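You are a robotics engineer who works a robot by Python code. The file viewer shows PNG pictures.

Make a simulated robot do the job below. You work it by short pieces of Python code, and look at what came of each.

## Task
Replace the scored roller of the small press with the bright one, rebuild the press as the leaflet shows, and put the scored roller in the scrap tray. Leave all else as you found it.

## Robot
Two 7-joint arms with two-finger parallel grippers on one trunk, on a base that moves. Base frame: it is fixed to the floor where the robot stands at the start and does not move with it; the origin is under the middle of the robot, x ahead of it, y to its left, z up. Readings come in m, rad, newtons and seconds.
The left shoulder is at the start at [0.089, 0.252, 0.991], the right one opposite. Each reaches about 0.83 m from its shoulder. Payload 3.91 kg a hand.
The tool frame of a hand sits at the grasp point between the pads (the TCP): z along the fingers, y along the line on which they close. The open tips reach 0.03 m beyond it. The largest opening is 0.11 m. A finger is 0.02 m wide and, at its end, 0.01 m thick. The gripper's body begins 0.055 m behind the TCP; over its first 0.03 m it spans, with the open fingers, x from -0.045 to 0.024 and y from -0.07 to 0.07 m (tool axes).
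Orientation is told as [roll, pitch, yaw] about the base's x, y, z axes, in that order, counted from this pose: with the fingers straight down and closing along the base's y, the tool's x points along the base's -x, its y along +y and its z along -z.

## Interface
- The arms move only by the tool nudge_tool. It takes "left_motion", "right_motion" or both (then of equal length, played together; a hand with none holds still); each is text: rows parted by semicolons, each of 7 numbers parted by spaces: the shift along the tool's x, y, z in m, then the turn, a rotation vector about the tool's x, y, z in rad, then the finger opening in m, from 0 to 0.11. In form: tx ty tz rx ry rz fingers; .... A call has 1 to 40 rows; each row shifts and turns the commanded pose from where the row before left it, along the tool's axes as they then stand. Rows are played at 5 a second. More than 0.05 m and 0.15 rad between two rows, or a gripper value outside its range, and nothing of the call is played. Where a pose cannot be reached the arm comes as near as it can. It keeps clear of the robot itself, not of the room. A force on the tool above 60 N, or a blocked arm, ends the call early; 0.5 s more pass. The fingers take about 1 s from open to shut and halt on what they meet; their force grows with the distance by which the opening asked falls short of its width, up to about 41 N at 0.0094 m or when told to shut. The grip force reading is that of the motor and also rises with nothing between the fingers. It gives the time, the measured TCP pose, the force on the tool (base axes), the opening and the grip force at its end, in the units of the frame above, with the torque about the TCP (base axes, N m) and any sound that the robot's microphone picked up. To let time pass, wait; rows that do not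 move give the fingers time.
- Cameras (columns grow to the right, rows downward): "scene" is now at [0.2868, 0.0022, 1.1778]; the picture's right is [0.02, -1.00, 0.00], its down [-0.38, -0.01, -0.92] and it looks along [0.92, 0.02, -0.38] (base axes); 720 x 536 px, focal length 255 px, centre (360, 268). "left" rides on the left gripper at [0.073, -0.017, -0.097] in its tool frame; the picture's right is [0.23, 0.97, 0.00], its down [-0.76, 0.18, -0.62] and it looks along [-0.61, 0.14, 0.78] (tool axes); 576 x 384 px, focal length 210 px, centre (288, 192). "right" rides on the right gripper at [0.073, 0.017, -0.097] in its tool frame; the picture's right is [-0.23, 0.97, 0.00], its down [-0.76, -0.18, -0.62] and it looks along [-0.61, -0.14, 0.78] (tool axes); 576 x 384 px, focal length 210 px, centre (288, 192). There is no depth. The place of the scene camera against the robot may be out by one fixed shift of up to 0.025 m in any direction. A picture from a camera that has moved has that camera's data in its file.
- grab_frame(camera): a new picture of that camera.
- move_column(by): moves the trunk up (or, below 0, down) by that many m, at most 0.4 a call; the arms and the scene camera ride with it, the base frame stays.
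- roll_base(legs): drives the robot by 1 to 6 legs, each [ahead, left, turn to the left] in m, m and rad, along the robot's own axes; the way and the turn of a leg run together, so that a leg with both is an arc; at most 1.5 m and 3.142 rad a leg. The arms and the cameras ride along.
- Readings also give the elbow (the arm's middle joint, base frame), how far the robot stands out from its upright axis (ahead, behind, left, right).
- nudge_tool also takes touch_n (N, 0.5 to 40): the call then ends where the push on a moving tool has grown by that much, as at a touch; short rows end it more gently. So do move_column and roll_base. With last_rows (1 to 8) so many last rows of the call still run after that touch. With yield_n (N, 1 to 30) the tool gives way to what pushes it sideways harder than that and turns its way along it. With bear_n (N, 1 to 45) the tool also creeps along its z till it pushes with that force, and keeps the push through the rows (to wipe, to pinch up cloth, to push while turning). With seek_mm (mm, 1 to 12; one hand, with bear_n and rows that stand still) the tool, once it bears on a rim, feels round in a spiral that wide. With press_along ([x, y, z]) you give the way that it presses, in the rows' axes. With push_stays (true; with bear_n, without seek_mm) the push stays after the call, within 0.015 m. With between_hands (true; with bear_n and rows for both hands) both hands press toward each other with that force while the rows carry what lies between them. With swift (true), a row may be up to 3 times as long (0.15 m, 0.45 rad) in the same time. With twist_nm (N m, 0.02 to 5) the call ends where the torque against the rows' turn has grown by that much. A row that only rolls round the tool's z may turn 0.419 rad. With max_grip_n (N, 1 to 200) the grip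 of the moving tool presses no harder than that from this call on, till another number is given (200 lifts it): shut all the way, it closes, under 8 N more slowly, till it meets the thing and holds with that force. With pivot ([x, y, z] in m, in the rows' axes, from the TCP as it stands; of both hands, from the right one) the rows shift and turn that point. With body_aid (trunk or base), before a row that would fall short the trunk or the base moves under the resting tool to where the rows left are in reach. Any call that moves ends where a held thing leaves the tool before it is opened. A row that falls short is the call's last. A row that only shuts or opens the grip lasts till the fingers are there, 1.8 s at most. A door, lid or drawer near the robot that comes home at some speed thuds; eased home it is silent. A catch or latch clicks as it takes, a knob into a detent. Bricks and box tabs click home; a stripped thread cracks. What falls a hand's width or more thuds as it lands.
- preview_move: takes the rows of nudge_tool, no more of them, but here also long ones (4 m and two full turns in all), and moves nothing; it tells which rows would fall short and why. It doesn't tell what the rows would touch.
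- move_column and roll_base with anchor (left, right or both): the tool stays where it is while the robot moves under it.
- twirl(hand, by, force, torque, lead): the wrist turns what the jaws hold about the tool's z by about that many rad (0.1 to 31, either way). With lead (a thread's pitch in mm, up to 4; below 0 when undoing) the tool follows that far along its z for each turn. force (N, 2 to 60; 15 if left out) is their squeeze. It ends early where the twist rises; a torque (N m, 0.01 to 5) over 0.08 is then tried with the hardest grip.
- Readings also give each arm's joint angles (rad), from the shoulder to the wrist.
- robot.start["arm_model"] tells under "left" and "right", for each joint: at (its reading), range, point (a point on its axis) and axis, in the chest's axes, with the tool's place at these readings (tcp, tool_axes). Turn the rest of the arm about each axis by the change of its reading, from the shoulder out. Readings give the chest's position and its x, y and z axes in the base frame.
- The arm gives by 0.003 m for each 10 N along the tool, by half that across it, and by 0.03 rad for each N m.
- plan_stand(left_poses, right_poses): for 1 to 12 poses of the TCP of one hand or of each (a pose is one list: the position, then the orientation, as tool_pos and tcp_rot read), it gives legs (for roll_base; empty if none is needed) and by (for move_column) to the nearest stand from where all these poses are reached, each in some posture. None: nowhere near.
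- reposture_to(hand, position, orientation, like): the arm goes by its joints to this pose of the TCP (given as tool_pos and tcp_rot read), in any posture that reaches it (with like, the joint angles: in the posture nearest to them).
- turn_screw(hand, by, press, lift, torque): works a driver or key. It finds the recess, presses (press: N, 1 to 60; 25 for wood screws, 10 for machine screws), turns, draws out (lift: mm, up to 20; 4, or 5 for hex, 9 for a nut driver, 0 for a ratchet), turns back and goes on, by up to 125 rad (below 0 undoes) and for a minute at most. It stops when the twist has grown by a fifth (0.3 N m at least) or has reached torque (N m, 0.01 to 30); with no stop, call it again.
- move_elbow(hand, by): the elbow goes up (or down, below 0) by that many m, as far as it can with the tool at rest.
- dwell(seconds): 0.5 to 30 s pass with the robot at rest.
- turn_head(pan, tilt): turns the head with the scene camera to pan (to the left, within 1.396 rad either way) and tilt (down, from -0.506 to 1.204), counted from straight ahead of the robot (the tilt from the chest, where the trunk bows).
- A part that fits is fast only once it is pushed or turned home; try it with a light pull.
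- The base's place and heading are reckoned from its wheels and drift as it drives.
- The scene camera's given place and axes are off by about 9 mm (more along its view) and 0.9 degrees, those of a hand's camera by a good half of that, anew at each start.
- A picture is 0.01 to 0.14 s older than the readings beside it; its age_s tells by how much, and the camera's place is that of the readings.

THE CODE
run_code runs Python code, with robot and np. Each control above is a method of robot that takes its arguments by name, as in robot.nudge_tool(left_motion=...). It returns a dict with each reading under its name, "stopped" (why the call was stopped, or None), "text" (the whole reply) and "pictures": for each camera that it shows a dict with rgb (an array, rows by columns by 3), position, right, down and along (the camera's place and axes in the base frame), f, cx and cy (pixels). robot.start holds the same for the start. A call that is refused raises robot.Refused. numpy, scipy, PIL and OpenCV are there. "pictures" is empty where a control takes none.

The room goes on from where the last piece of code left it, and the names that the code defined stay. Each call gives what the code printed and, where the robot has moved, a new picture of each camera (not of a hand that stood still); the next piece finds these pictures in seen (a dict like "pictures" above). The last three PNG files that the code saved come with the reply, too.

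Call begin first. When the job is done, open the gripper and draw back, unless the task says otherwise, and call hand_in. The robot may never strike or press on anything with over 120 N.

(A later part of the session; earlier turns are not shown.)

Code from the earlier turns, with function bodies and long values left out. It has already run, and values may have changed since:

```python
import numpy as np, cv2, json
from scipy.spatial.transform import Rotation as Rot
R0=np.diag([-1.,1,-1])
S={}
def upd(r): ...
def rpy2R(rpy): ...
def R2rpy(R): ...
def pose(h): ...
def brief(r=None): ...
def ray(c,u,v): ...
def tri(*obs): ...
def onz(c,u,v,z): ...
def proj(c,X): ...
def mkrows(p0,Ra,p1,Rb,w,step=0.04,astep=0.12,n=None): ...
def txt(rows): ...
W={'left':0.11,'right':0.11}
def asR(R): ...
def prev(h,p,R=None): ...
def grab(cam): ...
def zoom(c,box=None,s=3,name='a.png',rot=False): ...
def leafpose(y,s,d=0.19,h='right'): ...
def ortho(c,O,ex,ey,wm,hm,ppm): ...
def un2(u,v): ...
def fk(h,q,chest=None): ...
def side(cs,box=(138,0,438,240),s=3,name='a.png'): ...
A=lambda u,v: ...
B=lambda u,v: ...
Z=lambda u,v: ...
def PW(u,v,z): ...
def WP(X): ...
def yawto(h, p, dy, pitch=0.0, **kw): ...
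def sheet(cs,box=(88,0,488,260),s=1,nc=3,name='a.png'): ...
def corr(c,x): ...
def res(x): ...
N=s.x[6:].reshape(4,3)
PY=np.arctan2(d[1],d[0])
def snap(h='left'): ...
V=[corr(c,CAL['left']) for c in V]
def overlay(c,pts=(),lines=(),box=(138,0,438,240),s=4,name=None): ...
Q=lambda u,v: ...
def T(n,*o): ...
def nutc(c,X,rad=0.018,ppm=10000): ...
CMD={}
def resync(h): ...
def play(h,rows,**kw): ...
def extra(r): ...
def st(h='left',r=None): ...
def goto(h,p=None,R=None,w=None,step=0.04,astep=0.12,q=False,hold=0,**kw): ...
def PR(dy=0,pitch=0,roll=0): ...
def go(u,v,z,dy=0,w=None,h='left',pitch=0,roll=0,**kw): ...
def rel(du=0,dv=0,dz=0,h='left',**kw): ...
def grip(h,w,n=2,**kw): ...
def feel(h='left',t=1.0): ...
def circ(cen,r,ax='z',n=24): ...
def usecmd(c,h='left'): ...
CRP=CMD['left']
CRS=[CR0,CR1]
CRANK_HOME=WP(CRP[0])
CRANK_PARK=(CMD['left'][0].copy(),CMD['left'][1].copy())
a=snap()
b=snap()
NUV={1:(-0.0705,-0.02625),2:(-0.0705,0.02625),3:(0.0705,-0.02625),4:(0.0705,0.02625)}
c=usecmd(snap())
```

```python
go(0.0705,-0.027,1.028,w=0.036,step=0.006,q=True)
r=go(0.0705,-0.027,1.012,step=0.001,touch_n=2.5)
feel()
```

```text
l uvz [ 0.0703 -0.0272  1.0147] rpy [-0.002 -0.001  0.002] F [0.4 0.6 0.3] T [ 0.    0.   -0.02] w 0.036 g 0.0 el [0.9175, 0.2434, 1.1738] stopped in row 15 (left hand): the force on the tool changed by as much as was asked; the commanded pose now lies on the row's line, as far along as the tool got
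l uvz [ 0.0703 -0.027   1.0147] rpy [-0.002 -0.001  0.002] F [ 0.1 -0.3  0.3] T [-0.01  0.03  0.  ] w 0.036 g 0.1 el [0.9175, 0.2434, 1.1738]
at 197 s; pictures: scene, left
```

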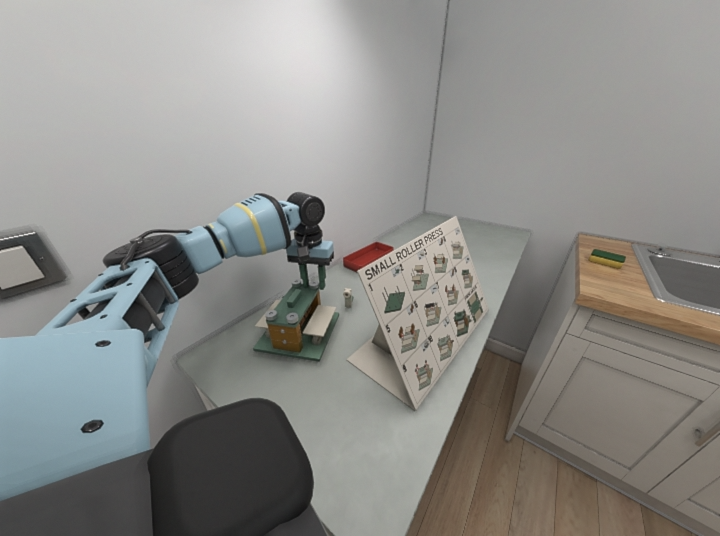

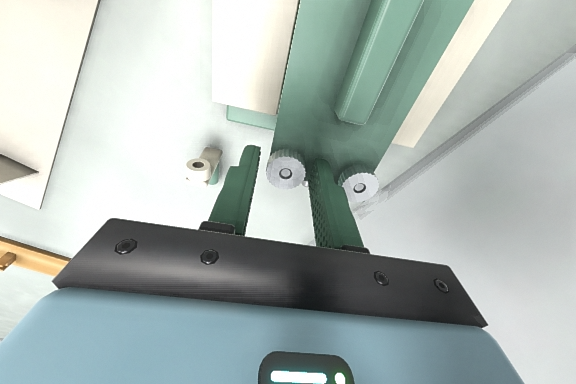

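```python
go(0.0705,-0.027,1.017,hold=2)
c=usecmd(snap());p,R=CMD['left']
def fingerlines(c,w):
    p,R=c['tp'],c['tR'];L=[]
    for s in(-1,1):
        L.append([p+R@[x,s*w/2,z] for x,z in[(0.01,-0.02),(0.01,0.03),(-0.01,0.03),(-0.01,-0.02)]])
    return L
overlay(c,N,[circ((0.0705,-0.027,z),0.013) for z in(1.000,0.986)]+fingerlines(c,0.036),name='a.png',box=(218,120,388,240),s=9);
grip('left',0.0,4,max_grip_n=25);feel()
```

```text
l uvz [ 0.0709 -0.0268  1.0191] rpy [ 0.002  0.    -0.003] F [-0.2 -0.3  0. ] T [-0.    0.01 -0.04] w 0.036 g 0.0 el [0.923, 0.2429, 1.1749] 
l uvz [ 0.0708 -0.0269  1.0188] rpy [ 0.004  0.    -0.003] F [-0.1  1.6  0.3] T [0.01 0.03 0.  ] w 0.0251 g 21.6 el [0.923, 0.2429, 1.1749] 
l uvz [ 0.0708 -0.0269  1.0188] rpy [ 0.004  0.    -0.003] F [0.3 1.8 0.9] T [-0.01 -0.    0.  ] w 0.0251 g 22.0 el [0.923, 0.2429, 1.1749]
at 201 s; pictures: scene, left, a.png
```

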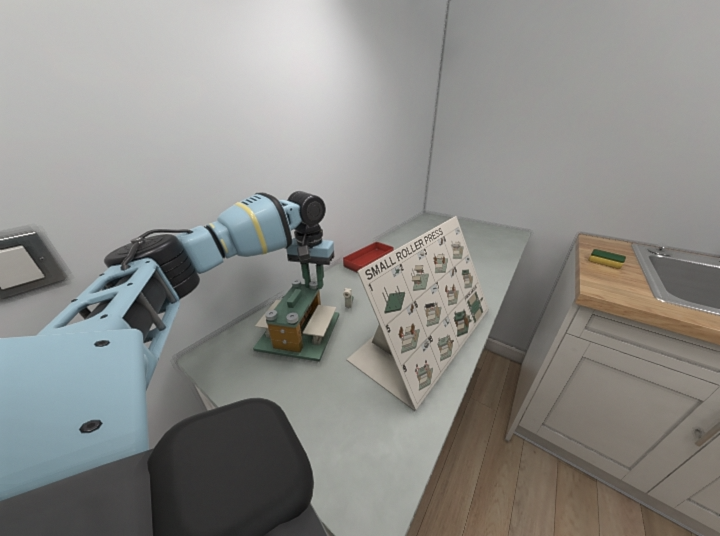

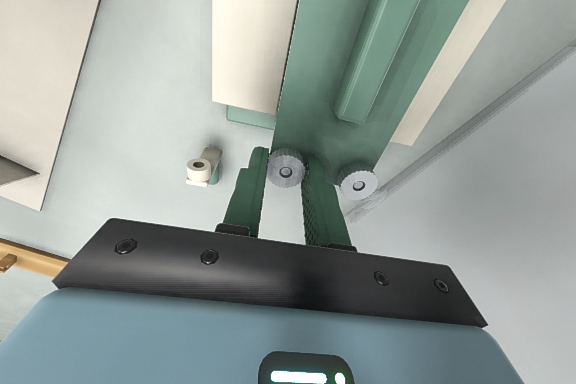

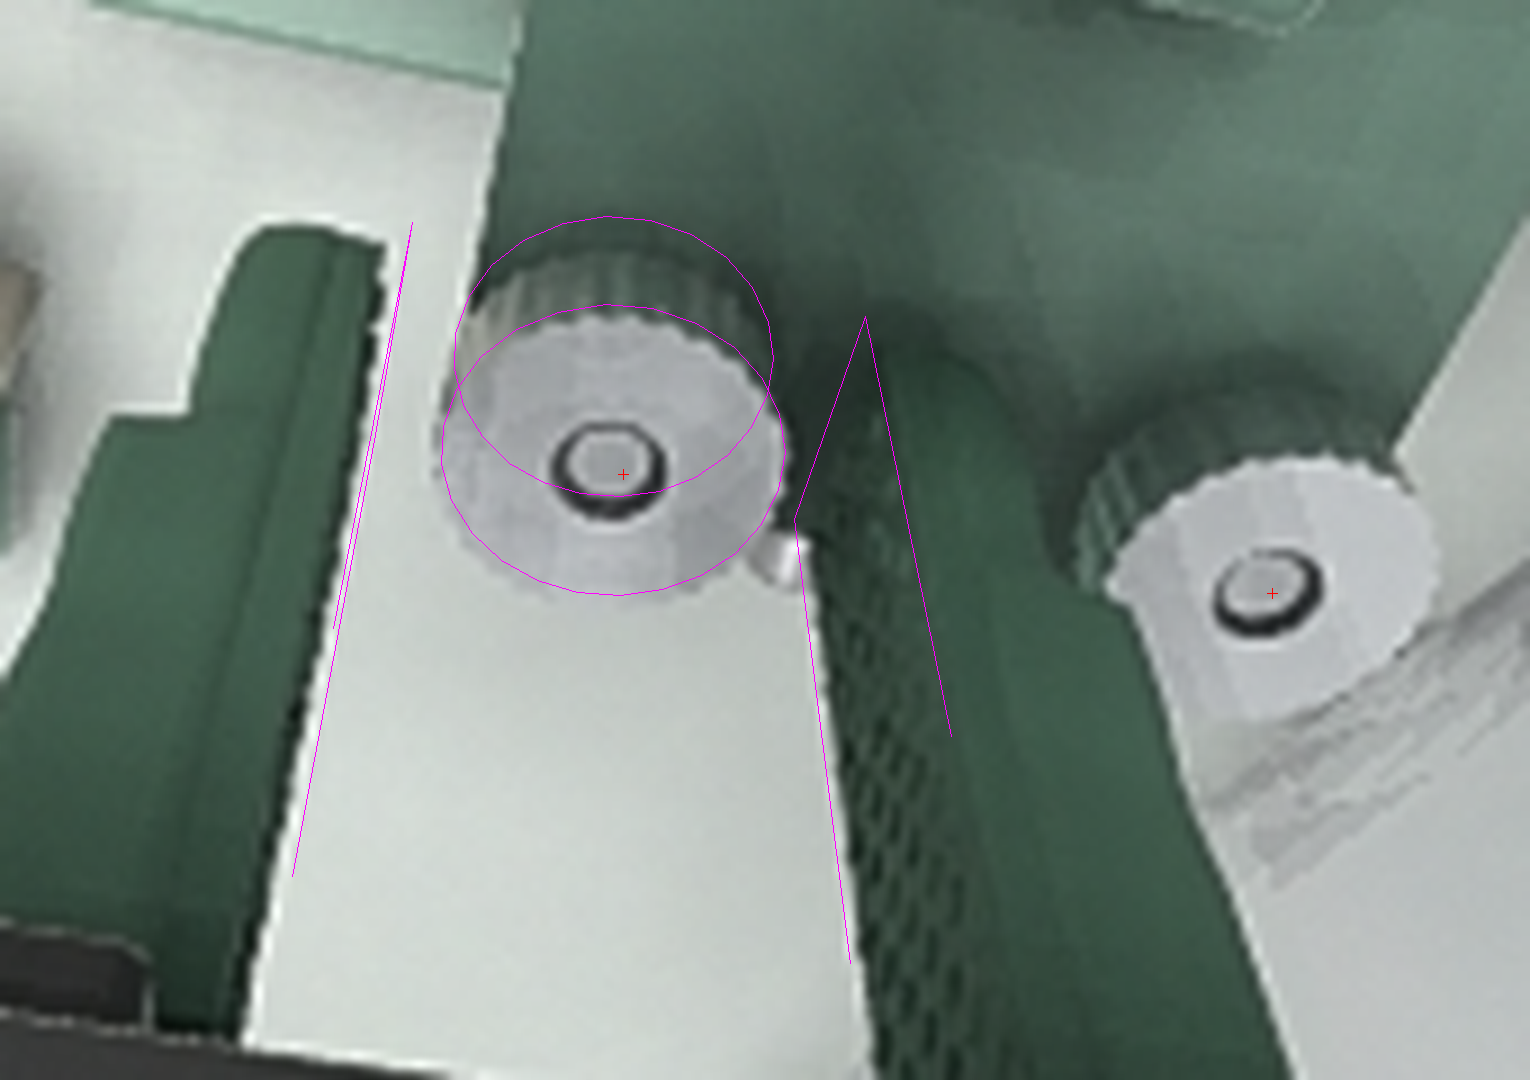

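```python
rel(dv=0.0005,q=True)
grip('left',0.0,2,max_grip_n=200)
for i in range(6):
    r=play('left',[[0,0,0,0,0,-0.05,0]]*(1 if i<4 else 4),twist_nm=0.7);st('left',r)
    if r['stopped']:break
```

```text
l uvz [ 0.0708 -0.0269  1.0188] rpy [ 0.004  0.    -0.003] F [ 0.7 -1.1 -0.7] T [ 0.02 -0.01  0.01] w 0.0247 g 40.1 el [0.923, 0.2429, 1.1749] 
l uvz [ 0.0709 -0.0268  1.0188] rpy [0.003 0.    0.038] F [ 0.8 -2.3  0.2] T [-0.03 -0.01 -0.11] w 0.0247 g 39.6 el [0.923, 0.2429, 1.1749] 
l uvz [ 0.0709 -0.0268  1.0188] rpy [0.006 0.002 0.092] F [ 0.8 -2.1  0.9] T [ 0.01 -0.01 -0.06] w 0.0247 g 39.7 el [0.923, 0.2429, 1.1749] 
l uvz [ 0.0709 -0.0267  1.0188] rpy [ 0.005 -0.001  0.144] F [-1.4 -2.9 -0.7] T [ 0.   -0.06 -0.13] w 0.0247 g 40.0 el [0.923, 0.2429, 1.1749] 
l uvz [ 0.0709 -0.0267  1.0189] rpy [0.005 0.    0.19 ] F [-1.  -2.5  0.5] T [-0.03 -0.02 -0.08] w 0.0247 g 40.5 el [0.923, 0.2429, 1.1749] 
l uvz [ 0.0708 -0.0266  1.0189] rpy [0.005 0.002 0.389] F [-1.   0.1  0.9] T [-0.03  0.02 -0.06] w 0.0247 g 39.6 el [0.9189, 0.2431, 1.1736] 
l uvz [ 0.0706 -0.0265  1.0189] rpy [ 0.004 -0.004  0.594] F [-0.2  0.3 -1.2] T [-0.05 -0.04 -0.05] w 0.0247 g 40.0 el [0.9189, 0.2431, 1.1736]
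at 206 s; pictures: scene, left
```

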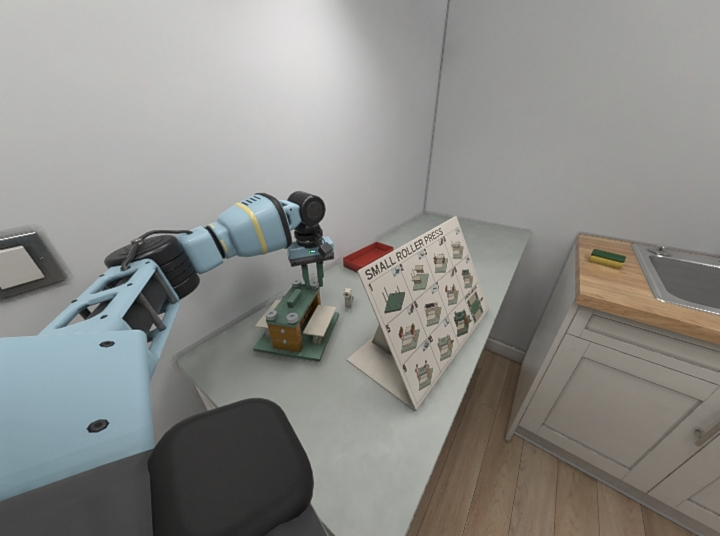

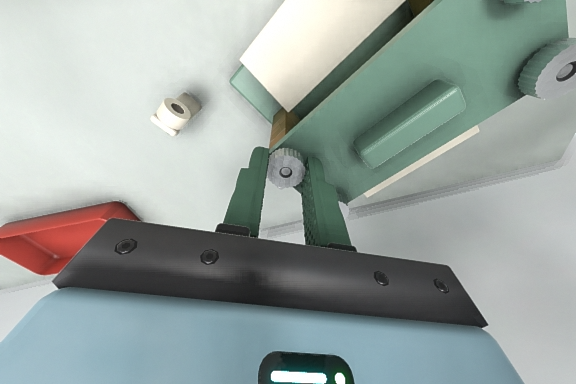

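```python
def twirl(**kw):
    r=upd(robot.twirl(hand='left',**kw));resync('left');W['left']=S['left_gripper_width'];st('left',r);return r
NUT0=c
r=twirl(by=-6.3,force=15,lead=-1.25)
c=snap();overlay(c,N,name='a.png',box=(218,120,388,240),s=9);
```

```text
l uvz [ 0.0704 -0.028   1.019 ] rpy [0.01  0.002 0.612] F [-0.  -0.4  0.7] T [ 0.03 -0.02 -0.01] w 0.0392 g 0.1 el [0.9164, 0.2356, 1.1455] fingers rolled: -6.301 | strokes: 3
at 237 s; pictures: scene, left, a.png
```

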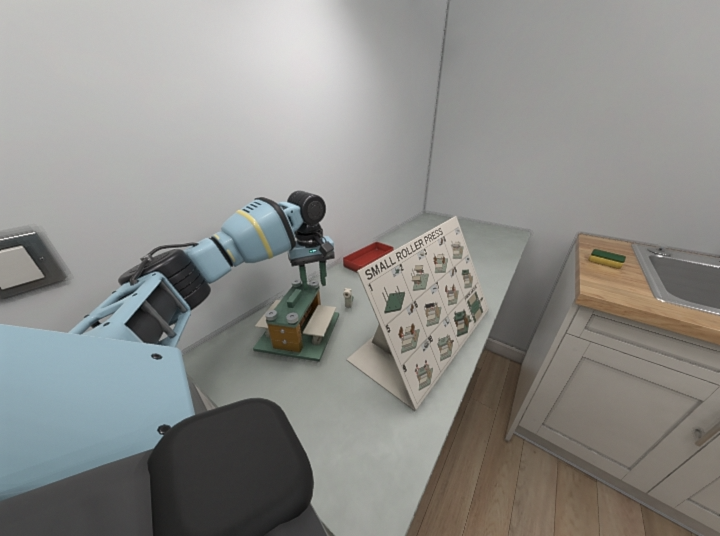

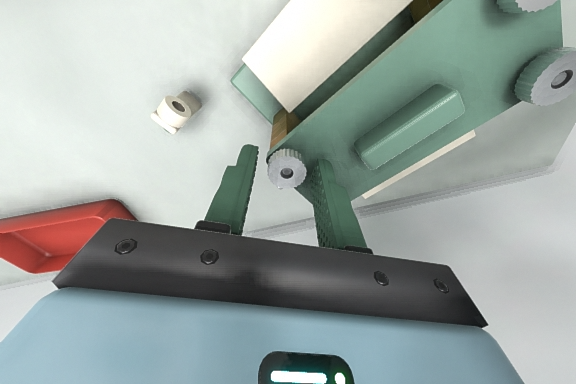

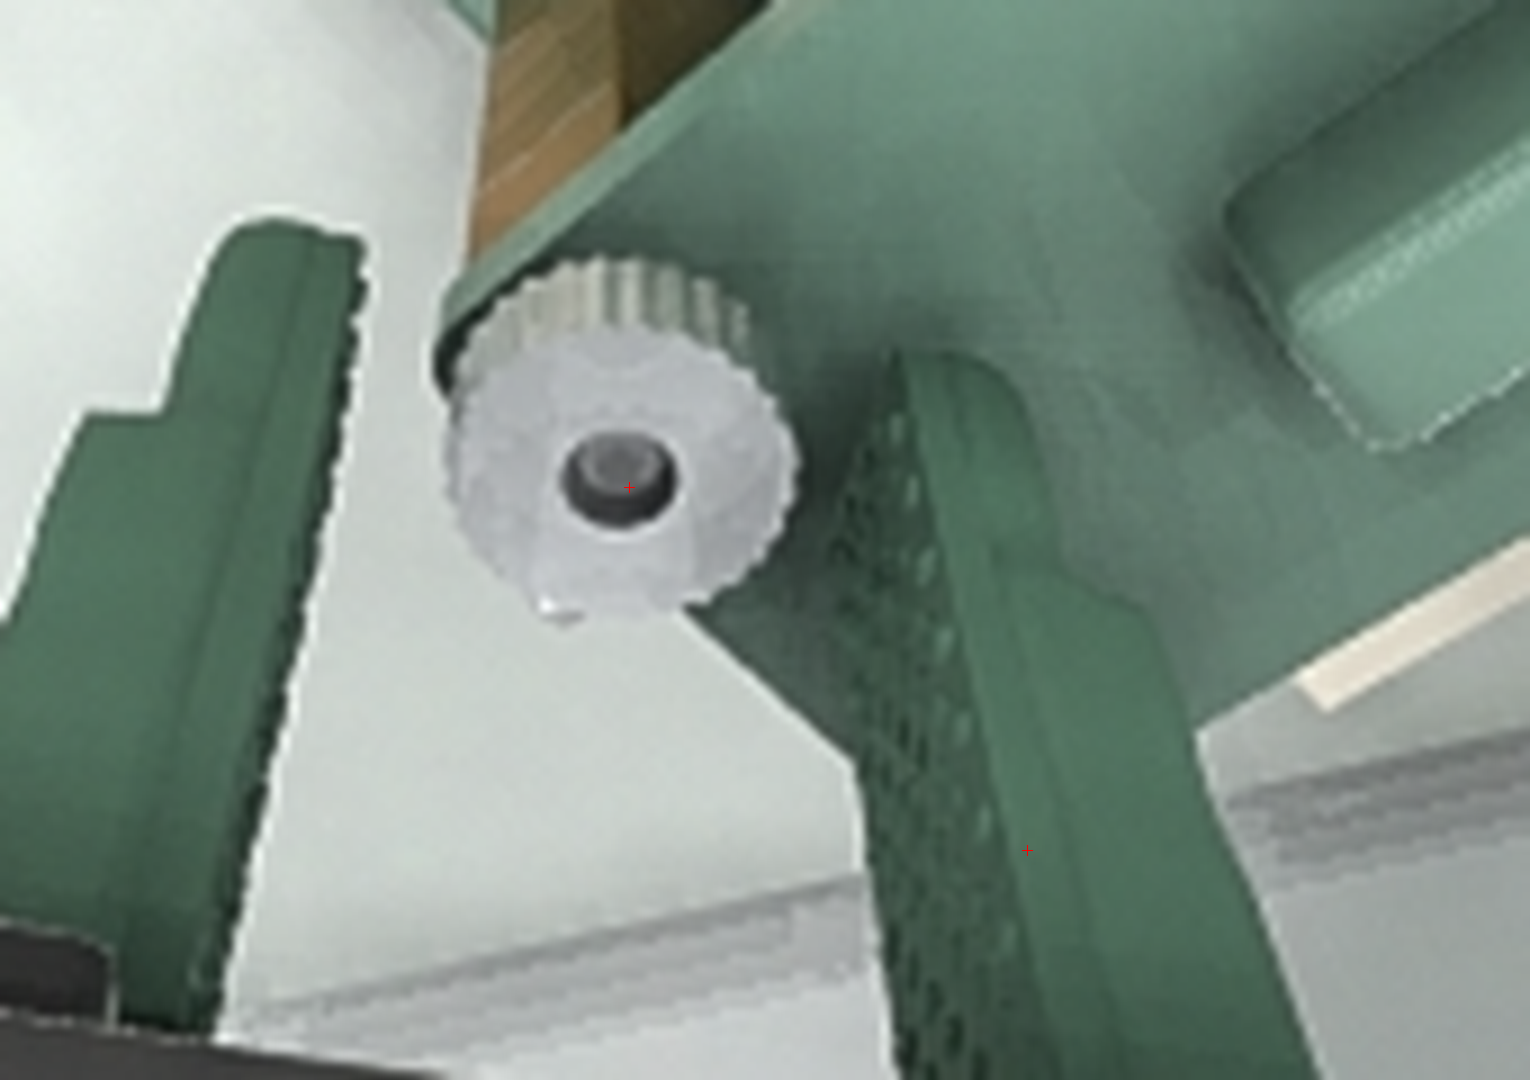

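```python
a=c
r=twirl(by=-12.6,force=15,lead=-1.5)
c=snap();sheet([a,c],box=(238,130,338,210),s=8,nc=2)
```

```text
l uvz [ 0.0699 -0.0257  1.0216] rpy [ 0.018 -0.002  0.656] F [ 0.2  1.1 -0.3] T [0.01 0.   0.02] w 0.0392 g 0.0 el [0.901, 0.227, 1.1222] fingers rolled: -12.601 | strokes: 5
at 294 s; pictures: scene, a.png
```

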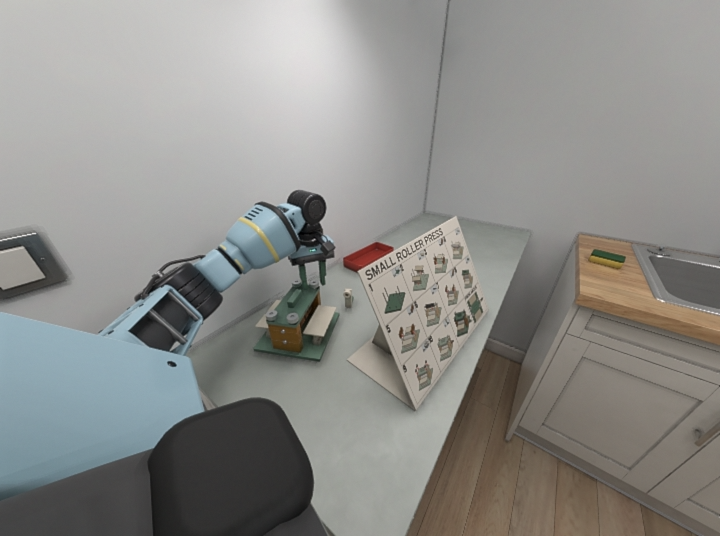

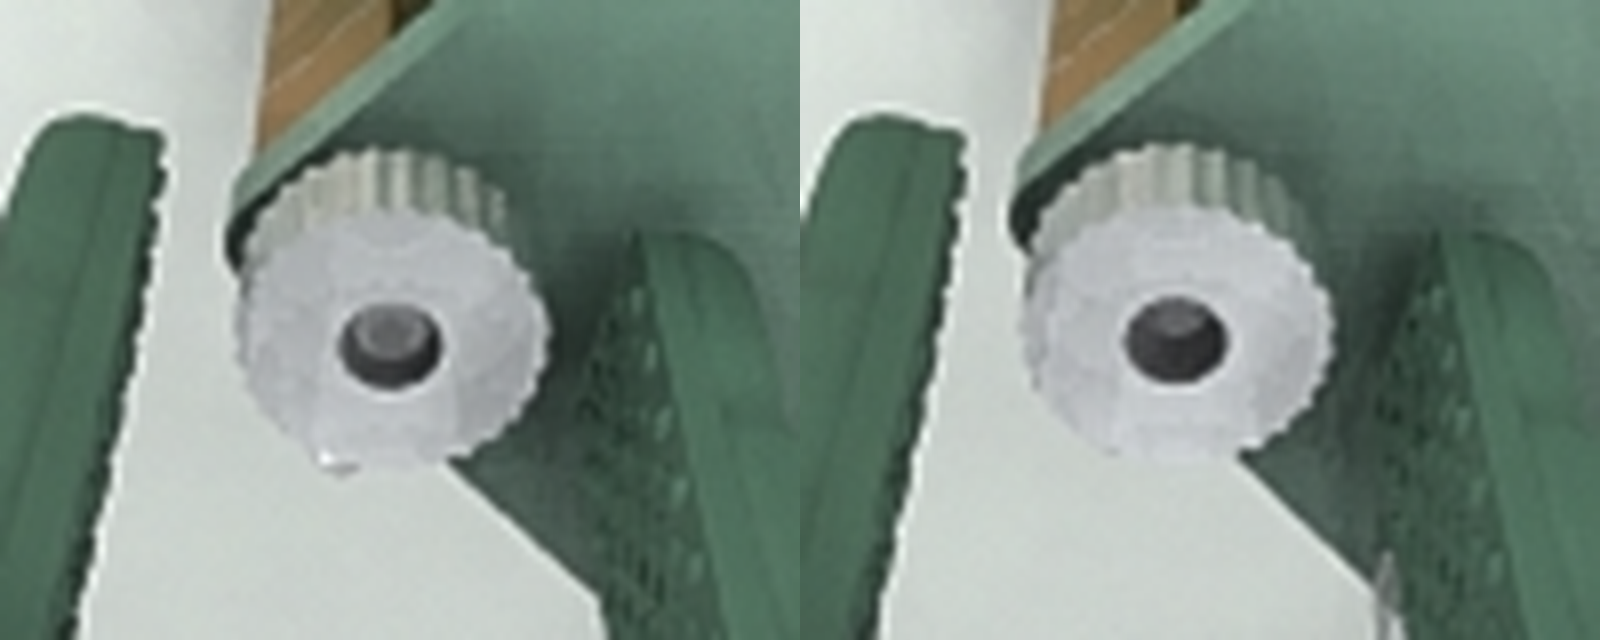

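```python
def curdy():
    return Rot.from_matrix(Rot.from_euler('z',-PY).as_matrix()@CMD['left'][1]@R0.T).as_euler('xyz')[2]
def elbow_ok(zmin=1.16,zt=1.23):
    if S['left_elbow'][2]<zmin:
        upd(robot.move_elbow(hand='left',by=zt-S['left_elbow'][2]))
        resync('left')
NUV[3]=(0.0705,-0.0268)
def undo(k,turns,z0,done=0.0,per=2):
    while done<turns:
        elbow_ok()
        go(*NUV[k],z0+0.00125*done,0.0,w=0.038,q=True,hold=1)
        r=twirl(by=-2*np.pi*per,force=15,lead=-1.25);done+=per
        if S['left_gripper_width']<0.03 or r['stopped']: break
    return r
r=undo(3,9,1.0175,3.1)
print(r['text'])
c=snap();sheet([c],box=(218,110,358,220),s=8,nc=1)
```

```text
l uvz [ 0.0692 -0.0277  1.0309] rpy [-0.002 -0.002  1.933] F [ 0.   0.8 -0.5] T [-0.01 -0.01  0.  ] w 0.0244 g 12.2 el [0.9201, 0.2416, 1.1771] fingers rolled: -8.203 | strokes: 4 | stopped: it has come off its thread and is still held
clock: 333.4
left_tool_pos: [0.9202, -0.0648, 1.0309]
left_tcp_rot: [-0.002, -0.002, 0.89]
left_ft_force: [0.7, 0.4, -0.5]
left_torque: [-0.01, 0.0, 0.0]
left_gripper_width: 0.0244
left_grip_force: 12.2
left_joint angles: [1.573, 1.412, -1.037, 1.351, 1.473, -1.73, 2.557]
left_elbow: [0.9201, 0.2416, 1.1771]
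right_tool_pos: [0.0471, 0.1625, 1.2515]
right_tcp_rot: [-0.001, -0.004, -1.752]
right_ft_force: [-0.7, -0.3, -7.3]
right_torque: [0.07, 0.03, -0.01]
right_gripper_width: 0.0293
right_grip_force: 40.5
right_joint angles: [2.501, 0.972, -1.429, 1.986, -1.002, 1.967, -1.986]
right_elbow: [-0.1663, 0.3392, 1.3048]
trunk travel left (down, up): [-0.448, 0.067]
robot x, y, heading: [0.3717, 0.4703, -1.747]
stands out: [0.524, 0.28, 0.693, 0.58]
chest position: [0.3704, 0.4397, 1.1964]
chest axes: [[-0.1672, -0.9187, -0.3579], [0.9838, -0.1791, 0.0001], [-0.0642, -0.3521, 0.9338]]
head pan, tilt: [0.899, 0.499]
stops so far: 1
fingers rolled: -8.203
strokes: 4
stopped: it has come off its thread and is still held
at 334 s; pictures: scene, left, a.png
```

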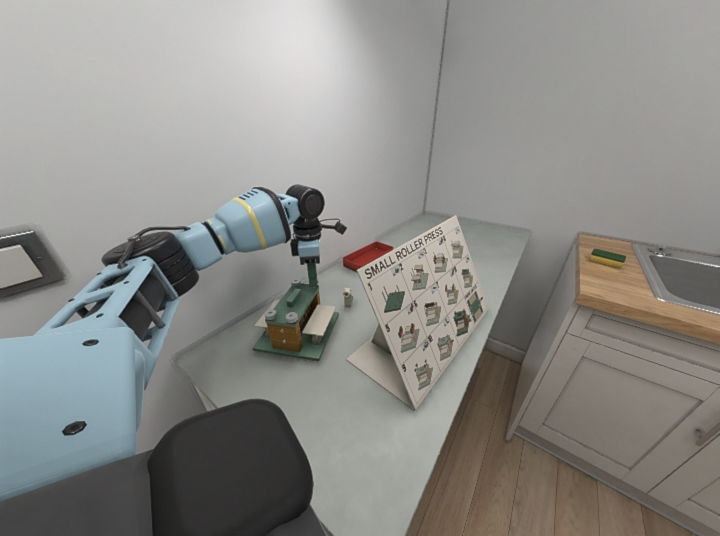

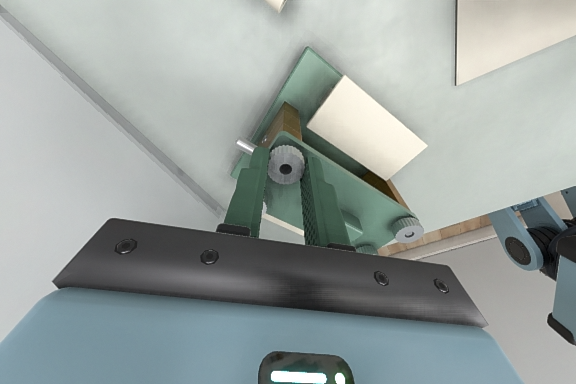

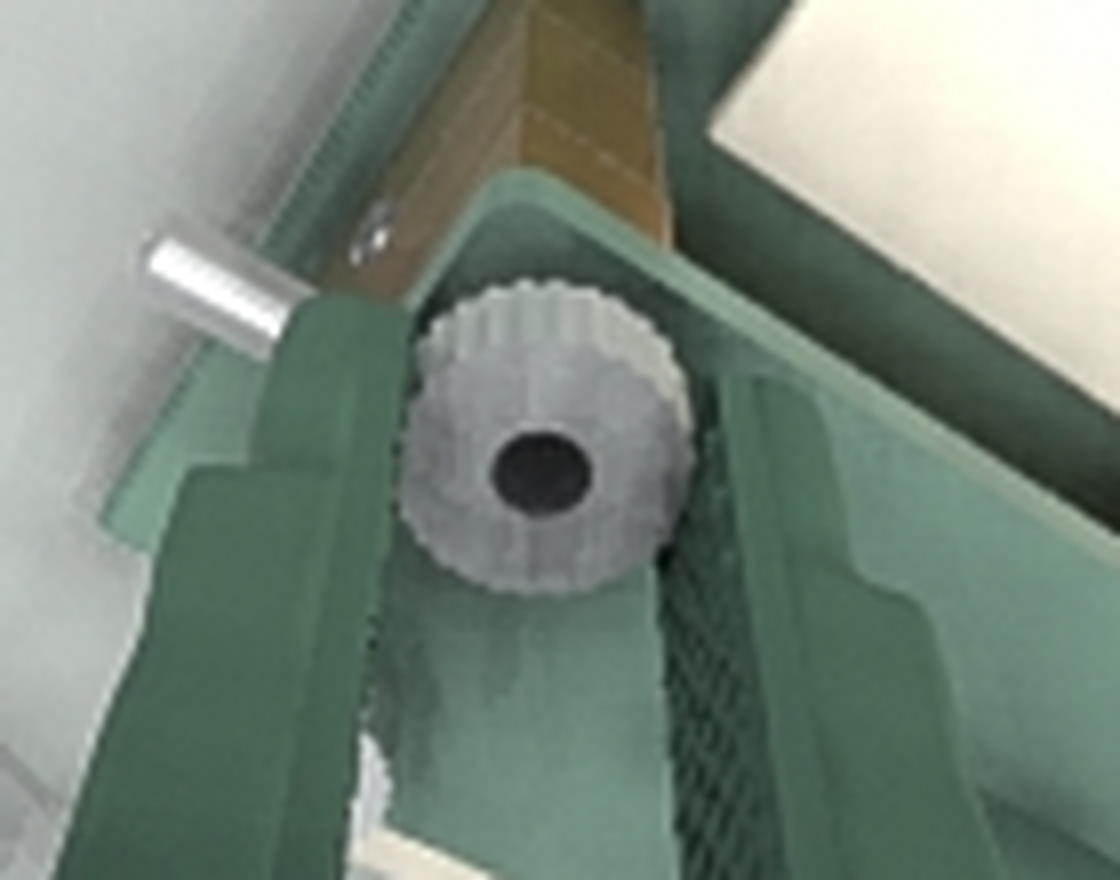

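```python
TO=np.array([0.467,0.21,0]);TA=0.087
def TW(a,b,z): return np.array([TO[0]+a*np.cos(TA)+b*np.sin(TA),TO[1]+a*np.sin(TA)-b*np.cos(TA),z])
def WT(X):
    d=np.array(X)-TO;return np.array([d[0]*np.cos(TA)+d[1]*np.sin(TA),d[0]*np.sin(TA)-d[1]*np.cos(TA),X[2]])
DA=TA-PY
def got(a,b,z,dy=None,w=None,h='left',**kw): return goto(h,TW(a,b,z),PR(DA if dy is None else dy),w,**kw)
grip('left',0.0,2,max_grip_n=25)
rel(dz=0.045,step=0.01,q=True)
c=snap();zoom(c,(188,60,438,240),5,'b.png')
got(0.44,0.04,1.07)
c=snap()
overlay(c,[],[[TW(0,0,.886),TW(.3,0,.886),TW(.45,0,.886),TW(.6,0,.886),TW(.6,.3,.886)][1:]],box=(0,0,576,260),s=2,name='a.png');
print(S['left_joint angles'])
```

```text
l uvz [ 0.0693 -0.0278  1.0308] rpy [-0.001 -0.006  1.935] F [-0.9  0.1 -0.4] T [0.07 0.   0.  ] w 0.0243 g 25.3 el [0.9169, 0.2422, 1.1735] 
l uvz [-0.1708  0.0984  1.0698] rpy [0.005 0.002 1.131] F [ 0.5 -0.7 -1.3] T [ 0.03  0.01 -0.02] w 0.0243 g 24.5 el [0.9105, 0.5158, 1.2461] 
[1.7, 2.29, -1.246, 2.19, 1.784, -1.599, 1.768]
at 339 s; pictures: scene, left, b.png, a.png
```

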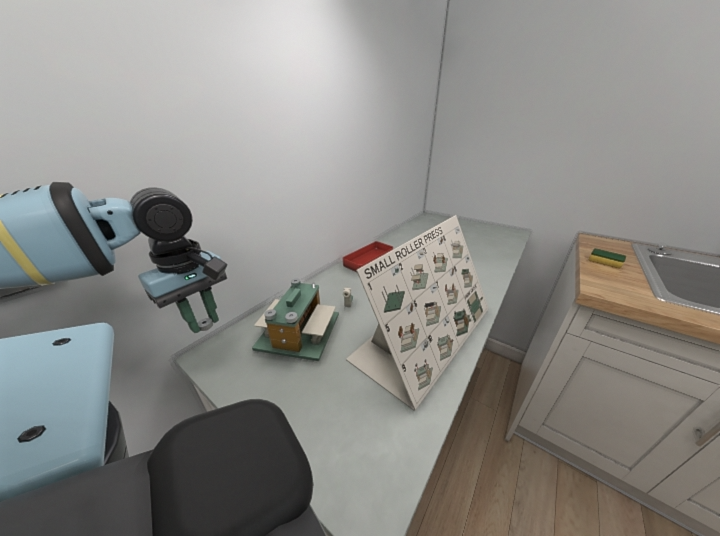

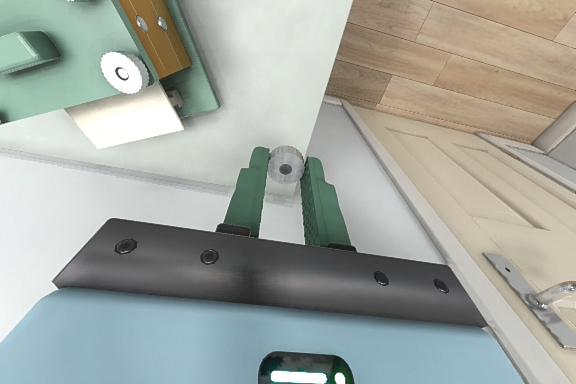

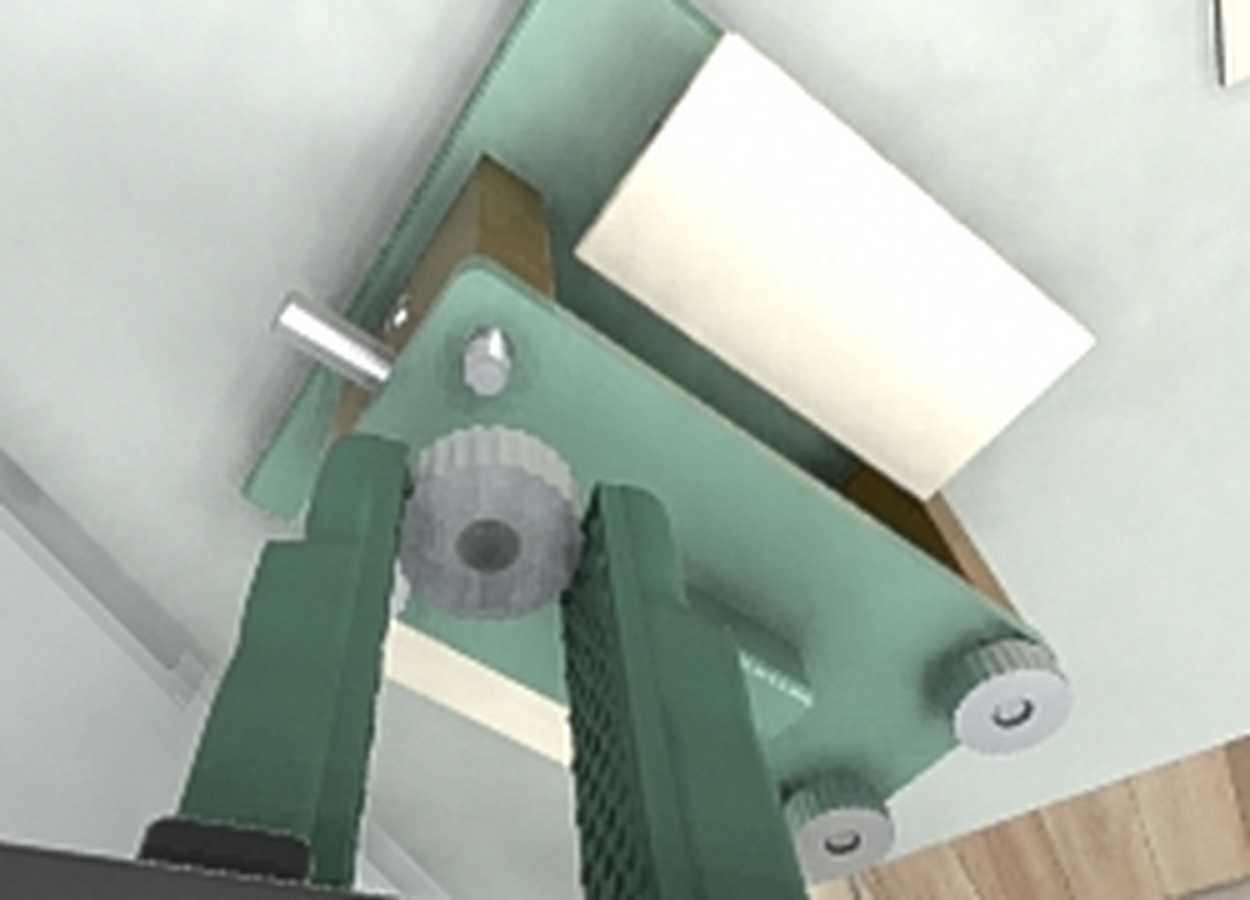

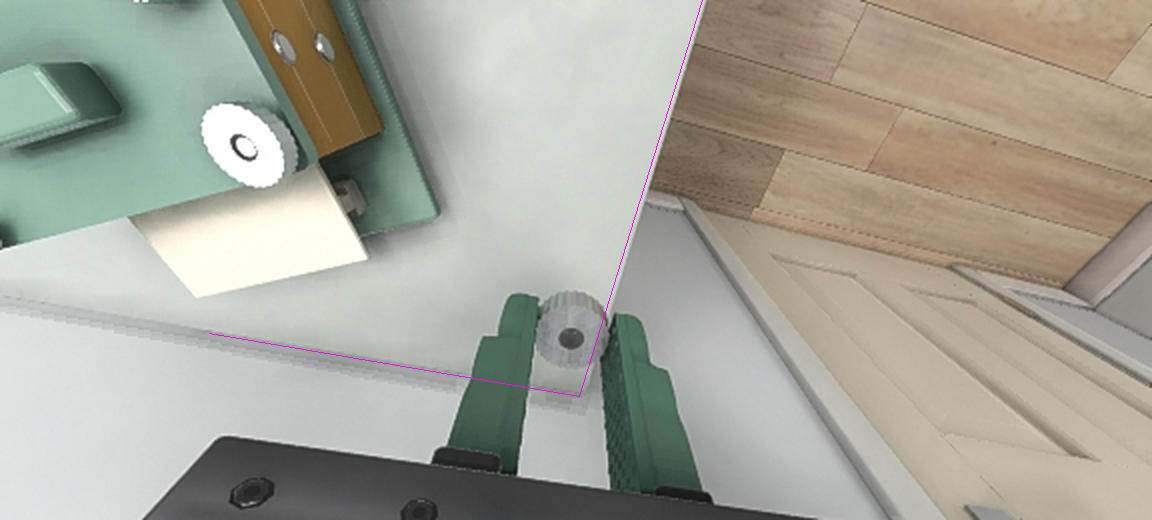

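```python
PARK={}
def setdown(name,ztouch,wopen,h='left',tn=2.5,above=0.008,lift=0.05,below=0.006):
    p=CMD[h][0].copy()
    goto(h,[p[0],p[1],ztouch+above],step=0.02,q=True,hold=1)
    r=goto(h,[p[0],p[1],ztouch-below],step=0.001,touch_n=tn)
    if not r['stopped']: print('NO TOUCH');return False
    PARK[name]=(np.array([p[0],p[1],CMD[h][0][2]]),CMD[h][1].copy())
    pre=snap(h);grip(h,wopen,3);post=snap(h);PARK[name]+=(pre,post)
    goto(h,CMD[h][0]+[0,0,lift],step=0.015,q=True)
    return True
NA={3:0.494,4:0.461,2:0.428,1:0.395}
got(NA[3],0.045,1.0)
setdown('n3',0.915,0.038)
sheet(PARK['n3'][2:],box=(238,130,338,210),s=8,nc=2)
```

```text
l uvz [-0.1457  0.1483  0.9998] rpy [-0.001 -0.001  1.131] F [ 0.7  0.6 -0.3] T [-0.01  0.03  0.01] w 0.0243 g 25.3 el [0.9179, 0.5137, 1.2304] 
l uvz [-0.1447  0.1476  0.9168] rpy [-0.002 -0.001  1.131] F [-0.3  0.3  1.4] T [-0.02 -0.06  0.02] w 0.0243 g 25.3 el [0.9304, 0.4932, 1.2214] stopped in row 9 (left hand): the force on the tool changed by as much as was asked; the commanded pose now lies on the row's line, as far along as the tool got
l uvz [-0.1448  0.1489  0.9165] rpy [-0.001 -0.001  1.131] F [0.4 0.3 0.7] T [-0.03 -0.02  0.02] w 0.0386 g 0.0 el [0.9241, 0.4935, 1.2207]
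at 347 s; pictures: scene, left, a.png
```

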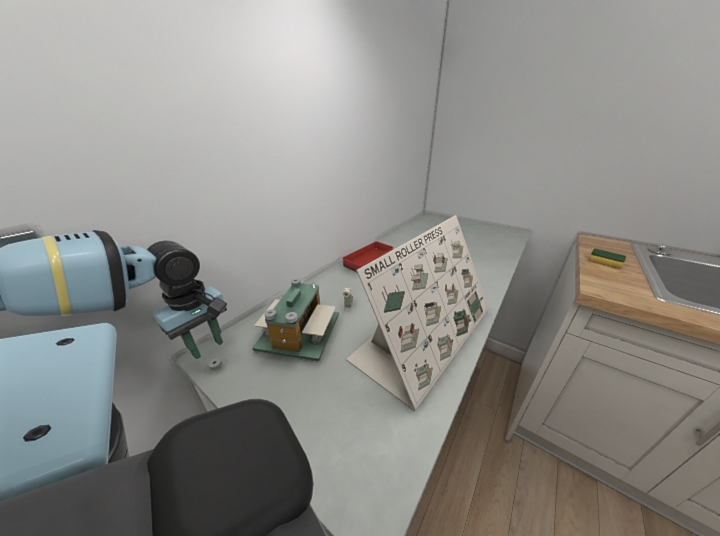

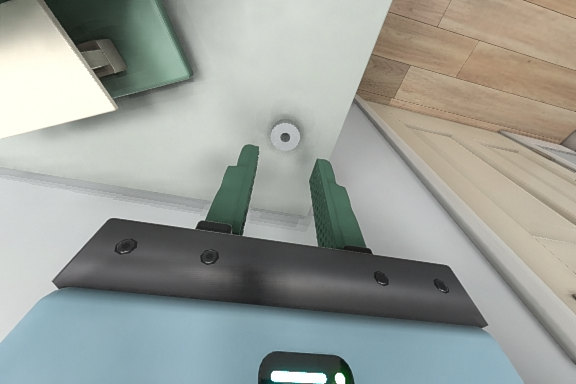

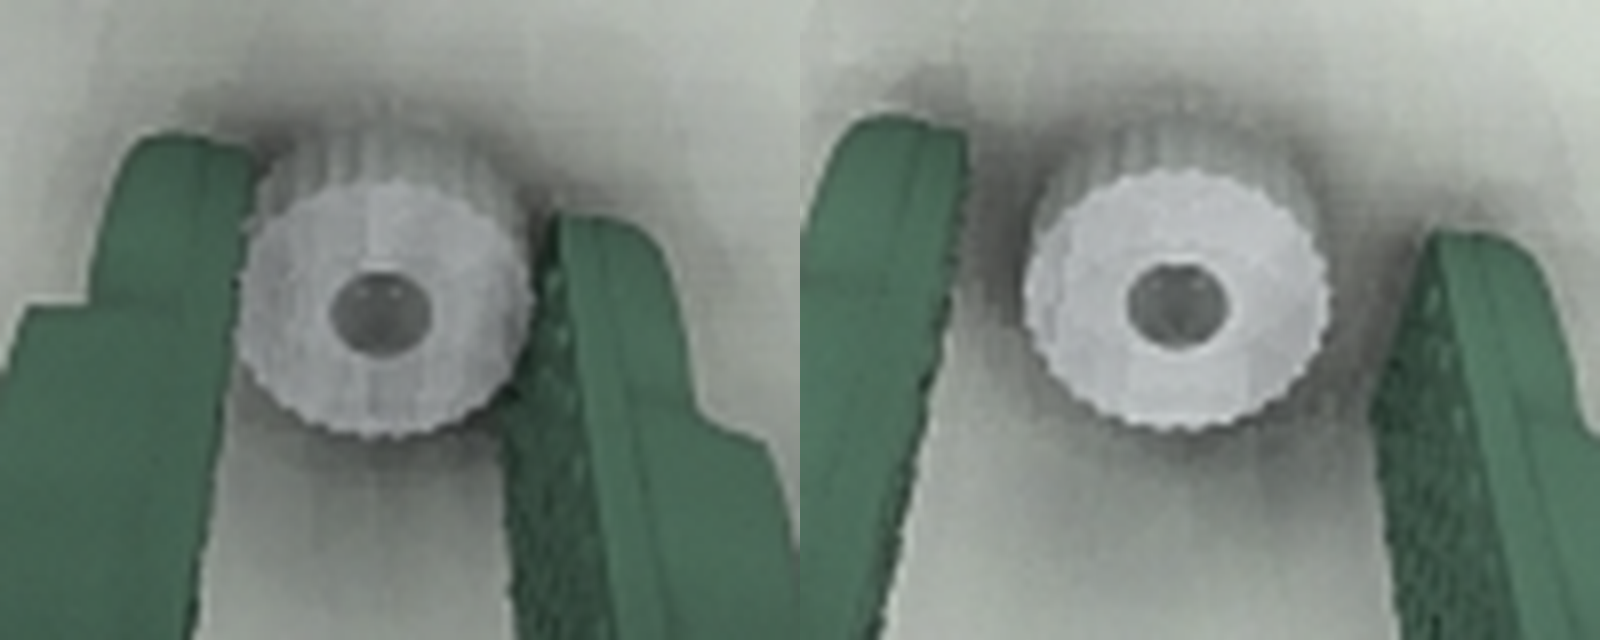

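```python
def center_on_nut(k,z=1.002):
    go(*NUV[k],1.045,0,w=0.038,q=True,hold=1)
    c=usecmd(snap());m=WP(nutc(c,PW(*NUV[k],z)));print('nut seen',m,'model',NUV[k]);return m
def remove_nut(k):
    rel(dz=1.07-CMD['left'][0][2],q=True)
    go(*NUV[k],1.07,0,q=True)
    m=center_on_nut(k)
    go(m[0],m[1],1.0178,step=0.004,touch_n=3,q=True)
    grip('left',0.0,4,max_grip_n=200)
    r=play('left',[[0,0,0,0,0,-0.05,0]]*2,twist_nm=0.6);st('left',r)
    r=play('left',[[0,0,0,0,0,-0.1,0]]*5,twist_nm=0.6);st('left',r)
    grip('left',0.038,2)
    r=undo(k,6,1.0175,0.1)
    return r
NUV[4]=(0.0705,0.0257)
r=remove_nut(4)
c=snap();sheet([c],box=(218,110,358,220),s=6,nc=1)
```

```text
nut seen [0.0705 0.0244 1.002 ] model (0.0705, 0.0257)
l uvz [0.0728 0.026  1.0176] rpy [ 0.003 -0.002  0.006] F [ 0.3  2.9 -0.1] T [0.07 0.02 0.03] w 0.0244 g 40.9 el [0.9281, 0.265, 1.1823] 
l uvz [0.0719 0.0251 1.0175] rpy [ 0.003 -0.001  0.093] F [-0.3  1.5 -0.2] T [ 0.    0.   -0.11] w 0.0244 g 41.0 el [0.9281, 0.265, 1.1823] 
l uvz [0.0717 0.0257 1.0176] rpy [ 0.005 -0.002  0.604] F [-0.9  4.1  0.6] T [-0.03 -0.04 -0.05] w 0.0244 g 41.0 el [0.931, 0.2659, 1.179] 
l uvz [0.0714 0.0244 1.0181] rpy [ 0.005 -0.002  0.604] F [0.7 0.  0.4] T [ 0.03 -0.02  0.01] w 0.0385 g 0.0 el [0.9275, 0.2643, 1.1792] 
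l uvz [0.0701 0.0247 1.0199] rpy [ 0.009 -0.008  0.005] F [0.6 0.  0.2] T [-0.02  0.02  0.03] w 0.0388 g 0.1 el [0.9281, 0.2624, 1.1513] fingers rolled: -12.566 | strokes: 6
l uvz [0.0703 0.0246 1.0262] rpy [ 0.    -0.011  2.094] F [ 1.3 -0.2 -0.9] T [-0.02  0.02  0.03] w 0.0246 g 12.9 el [0.928, 0.2575, 1.1707] fingers rolled: -8.378 | strokes: 4 | stopped: it has come off its thread and is still held
at 454 s; hardest force stop 73 N; pictures: scene, right, left, a.png
```

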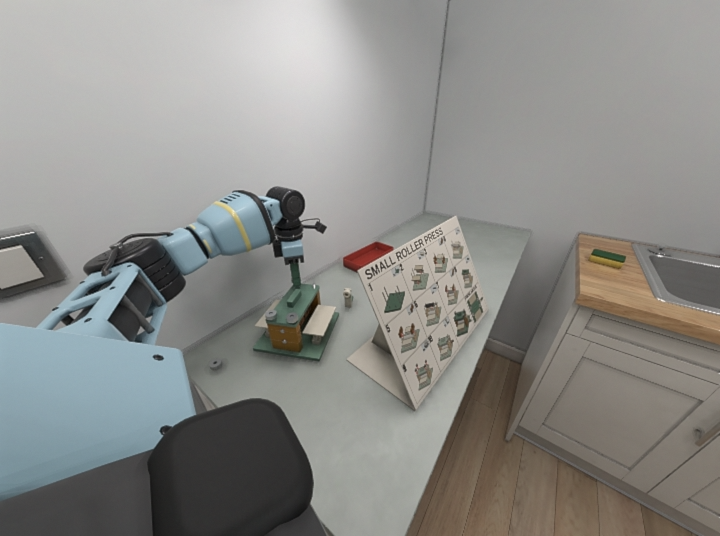

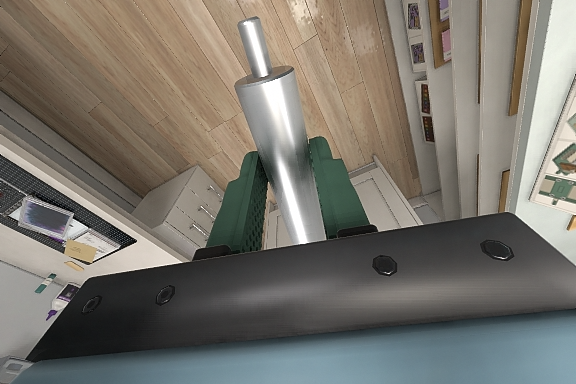

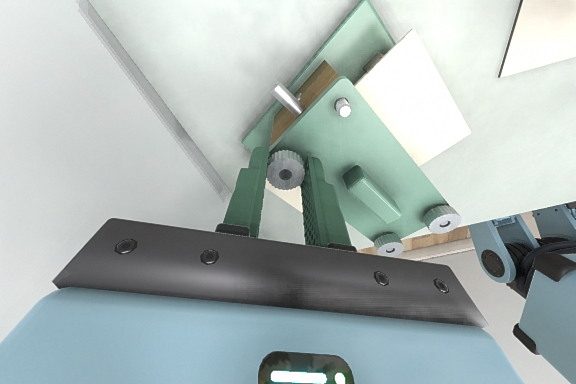

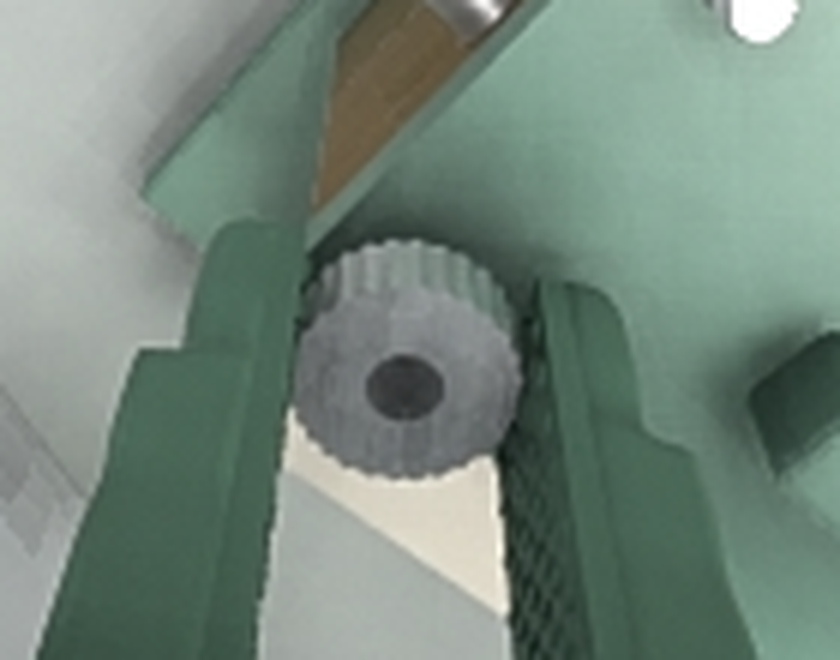

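```python
print(r['text'])
LOG=[]
def upd(r):
    for k,v in r.items():
        if k not in ('pictures',): S[k]=v
    LOG.append(r['text'])
    if r.get('stopped') and 'as much as was asked' not in r['stopped'] and 'come off' not in r['stopped']: print('!!STOP',r['stopped'])
    return r
c=grab('scene');zoom(c,(130,180,420,400),5,'a.png')
c=snap();overlay(c,N,[[PW(.087,-.088,.897),PW(.087,.088,.897)],[PW(.087,-.088,.897),PW(0,-.088,.897)]],name='b.png',box=(188,0,488,270));
```

```text
clock: 453.3
left_tool_pos: [0.9659, -0.0394, 1.0262]
left_tcp_rot: [0.0, -0.011, 1.051]
left_ft_force: [0.5, -1.2, -0.9]
left_torque: [0.01, 0.03, 0.03]
left_gripper_width: 0.0246
left_grip_force: 12.9
left_joint angles: [1.159, 1.457, -0.609, 1.306, 1.438, -1.738, 2.599]
left_elbow: [0.928, 0.2575, 1.1707]
right_tool_pos: [0.048, 0.16, 1.2455]
right_tcp_rot: [0.0, 0.003, -1.752]
right_ft_force: [0.7, -0.5, -6.8]
right_torque: [0.08, -0.03, 0.05]
right_gripper_width: 0.0293
right_grip_force: 40.9
right_joint angles: [2.475, 0.976, -1.422, 1.991, -1.014, 1.965, -1.986]
right_elbow: [-0.1668, 0.338, 1.3025]
trunk travel left (down, up): [-0.449, 0.066]
robot x, y, heading: [0.3717, 0.4703, -1.747]
stands out: [0.495, 0.28, 0.732, 0.581]
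chest position: [0.371, 0.4397, 1.1979]
chest axes: [[-0.1673, -0.9196, -0.3555], [0.9838, -0.1791, 0.0002], [-0.0638, -0.3497, 0.9347]]
head pan, tilt: [0.899, 0.499]
stops so far: 2, the hardest at 73 N
fingers rolled: -8.378
strokes: 4
stopped: it has come off its thread and is still held
at 454 s; pictures: scene, a.png, b.png
```

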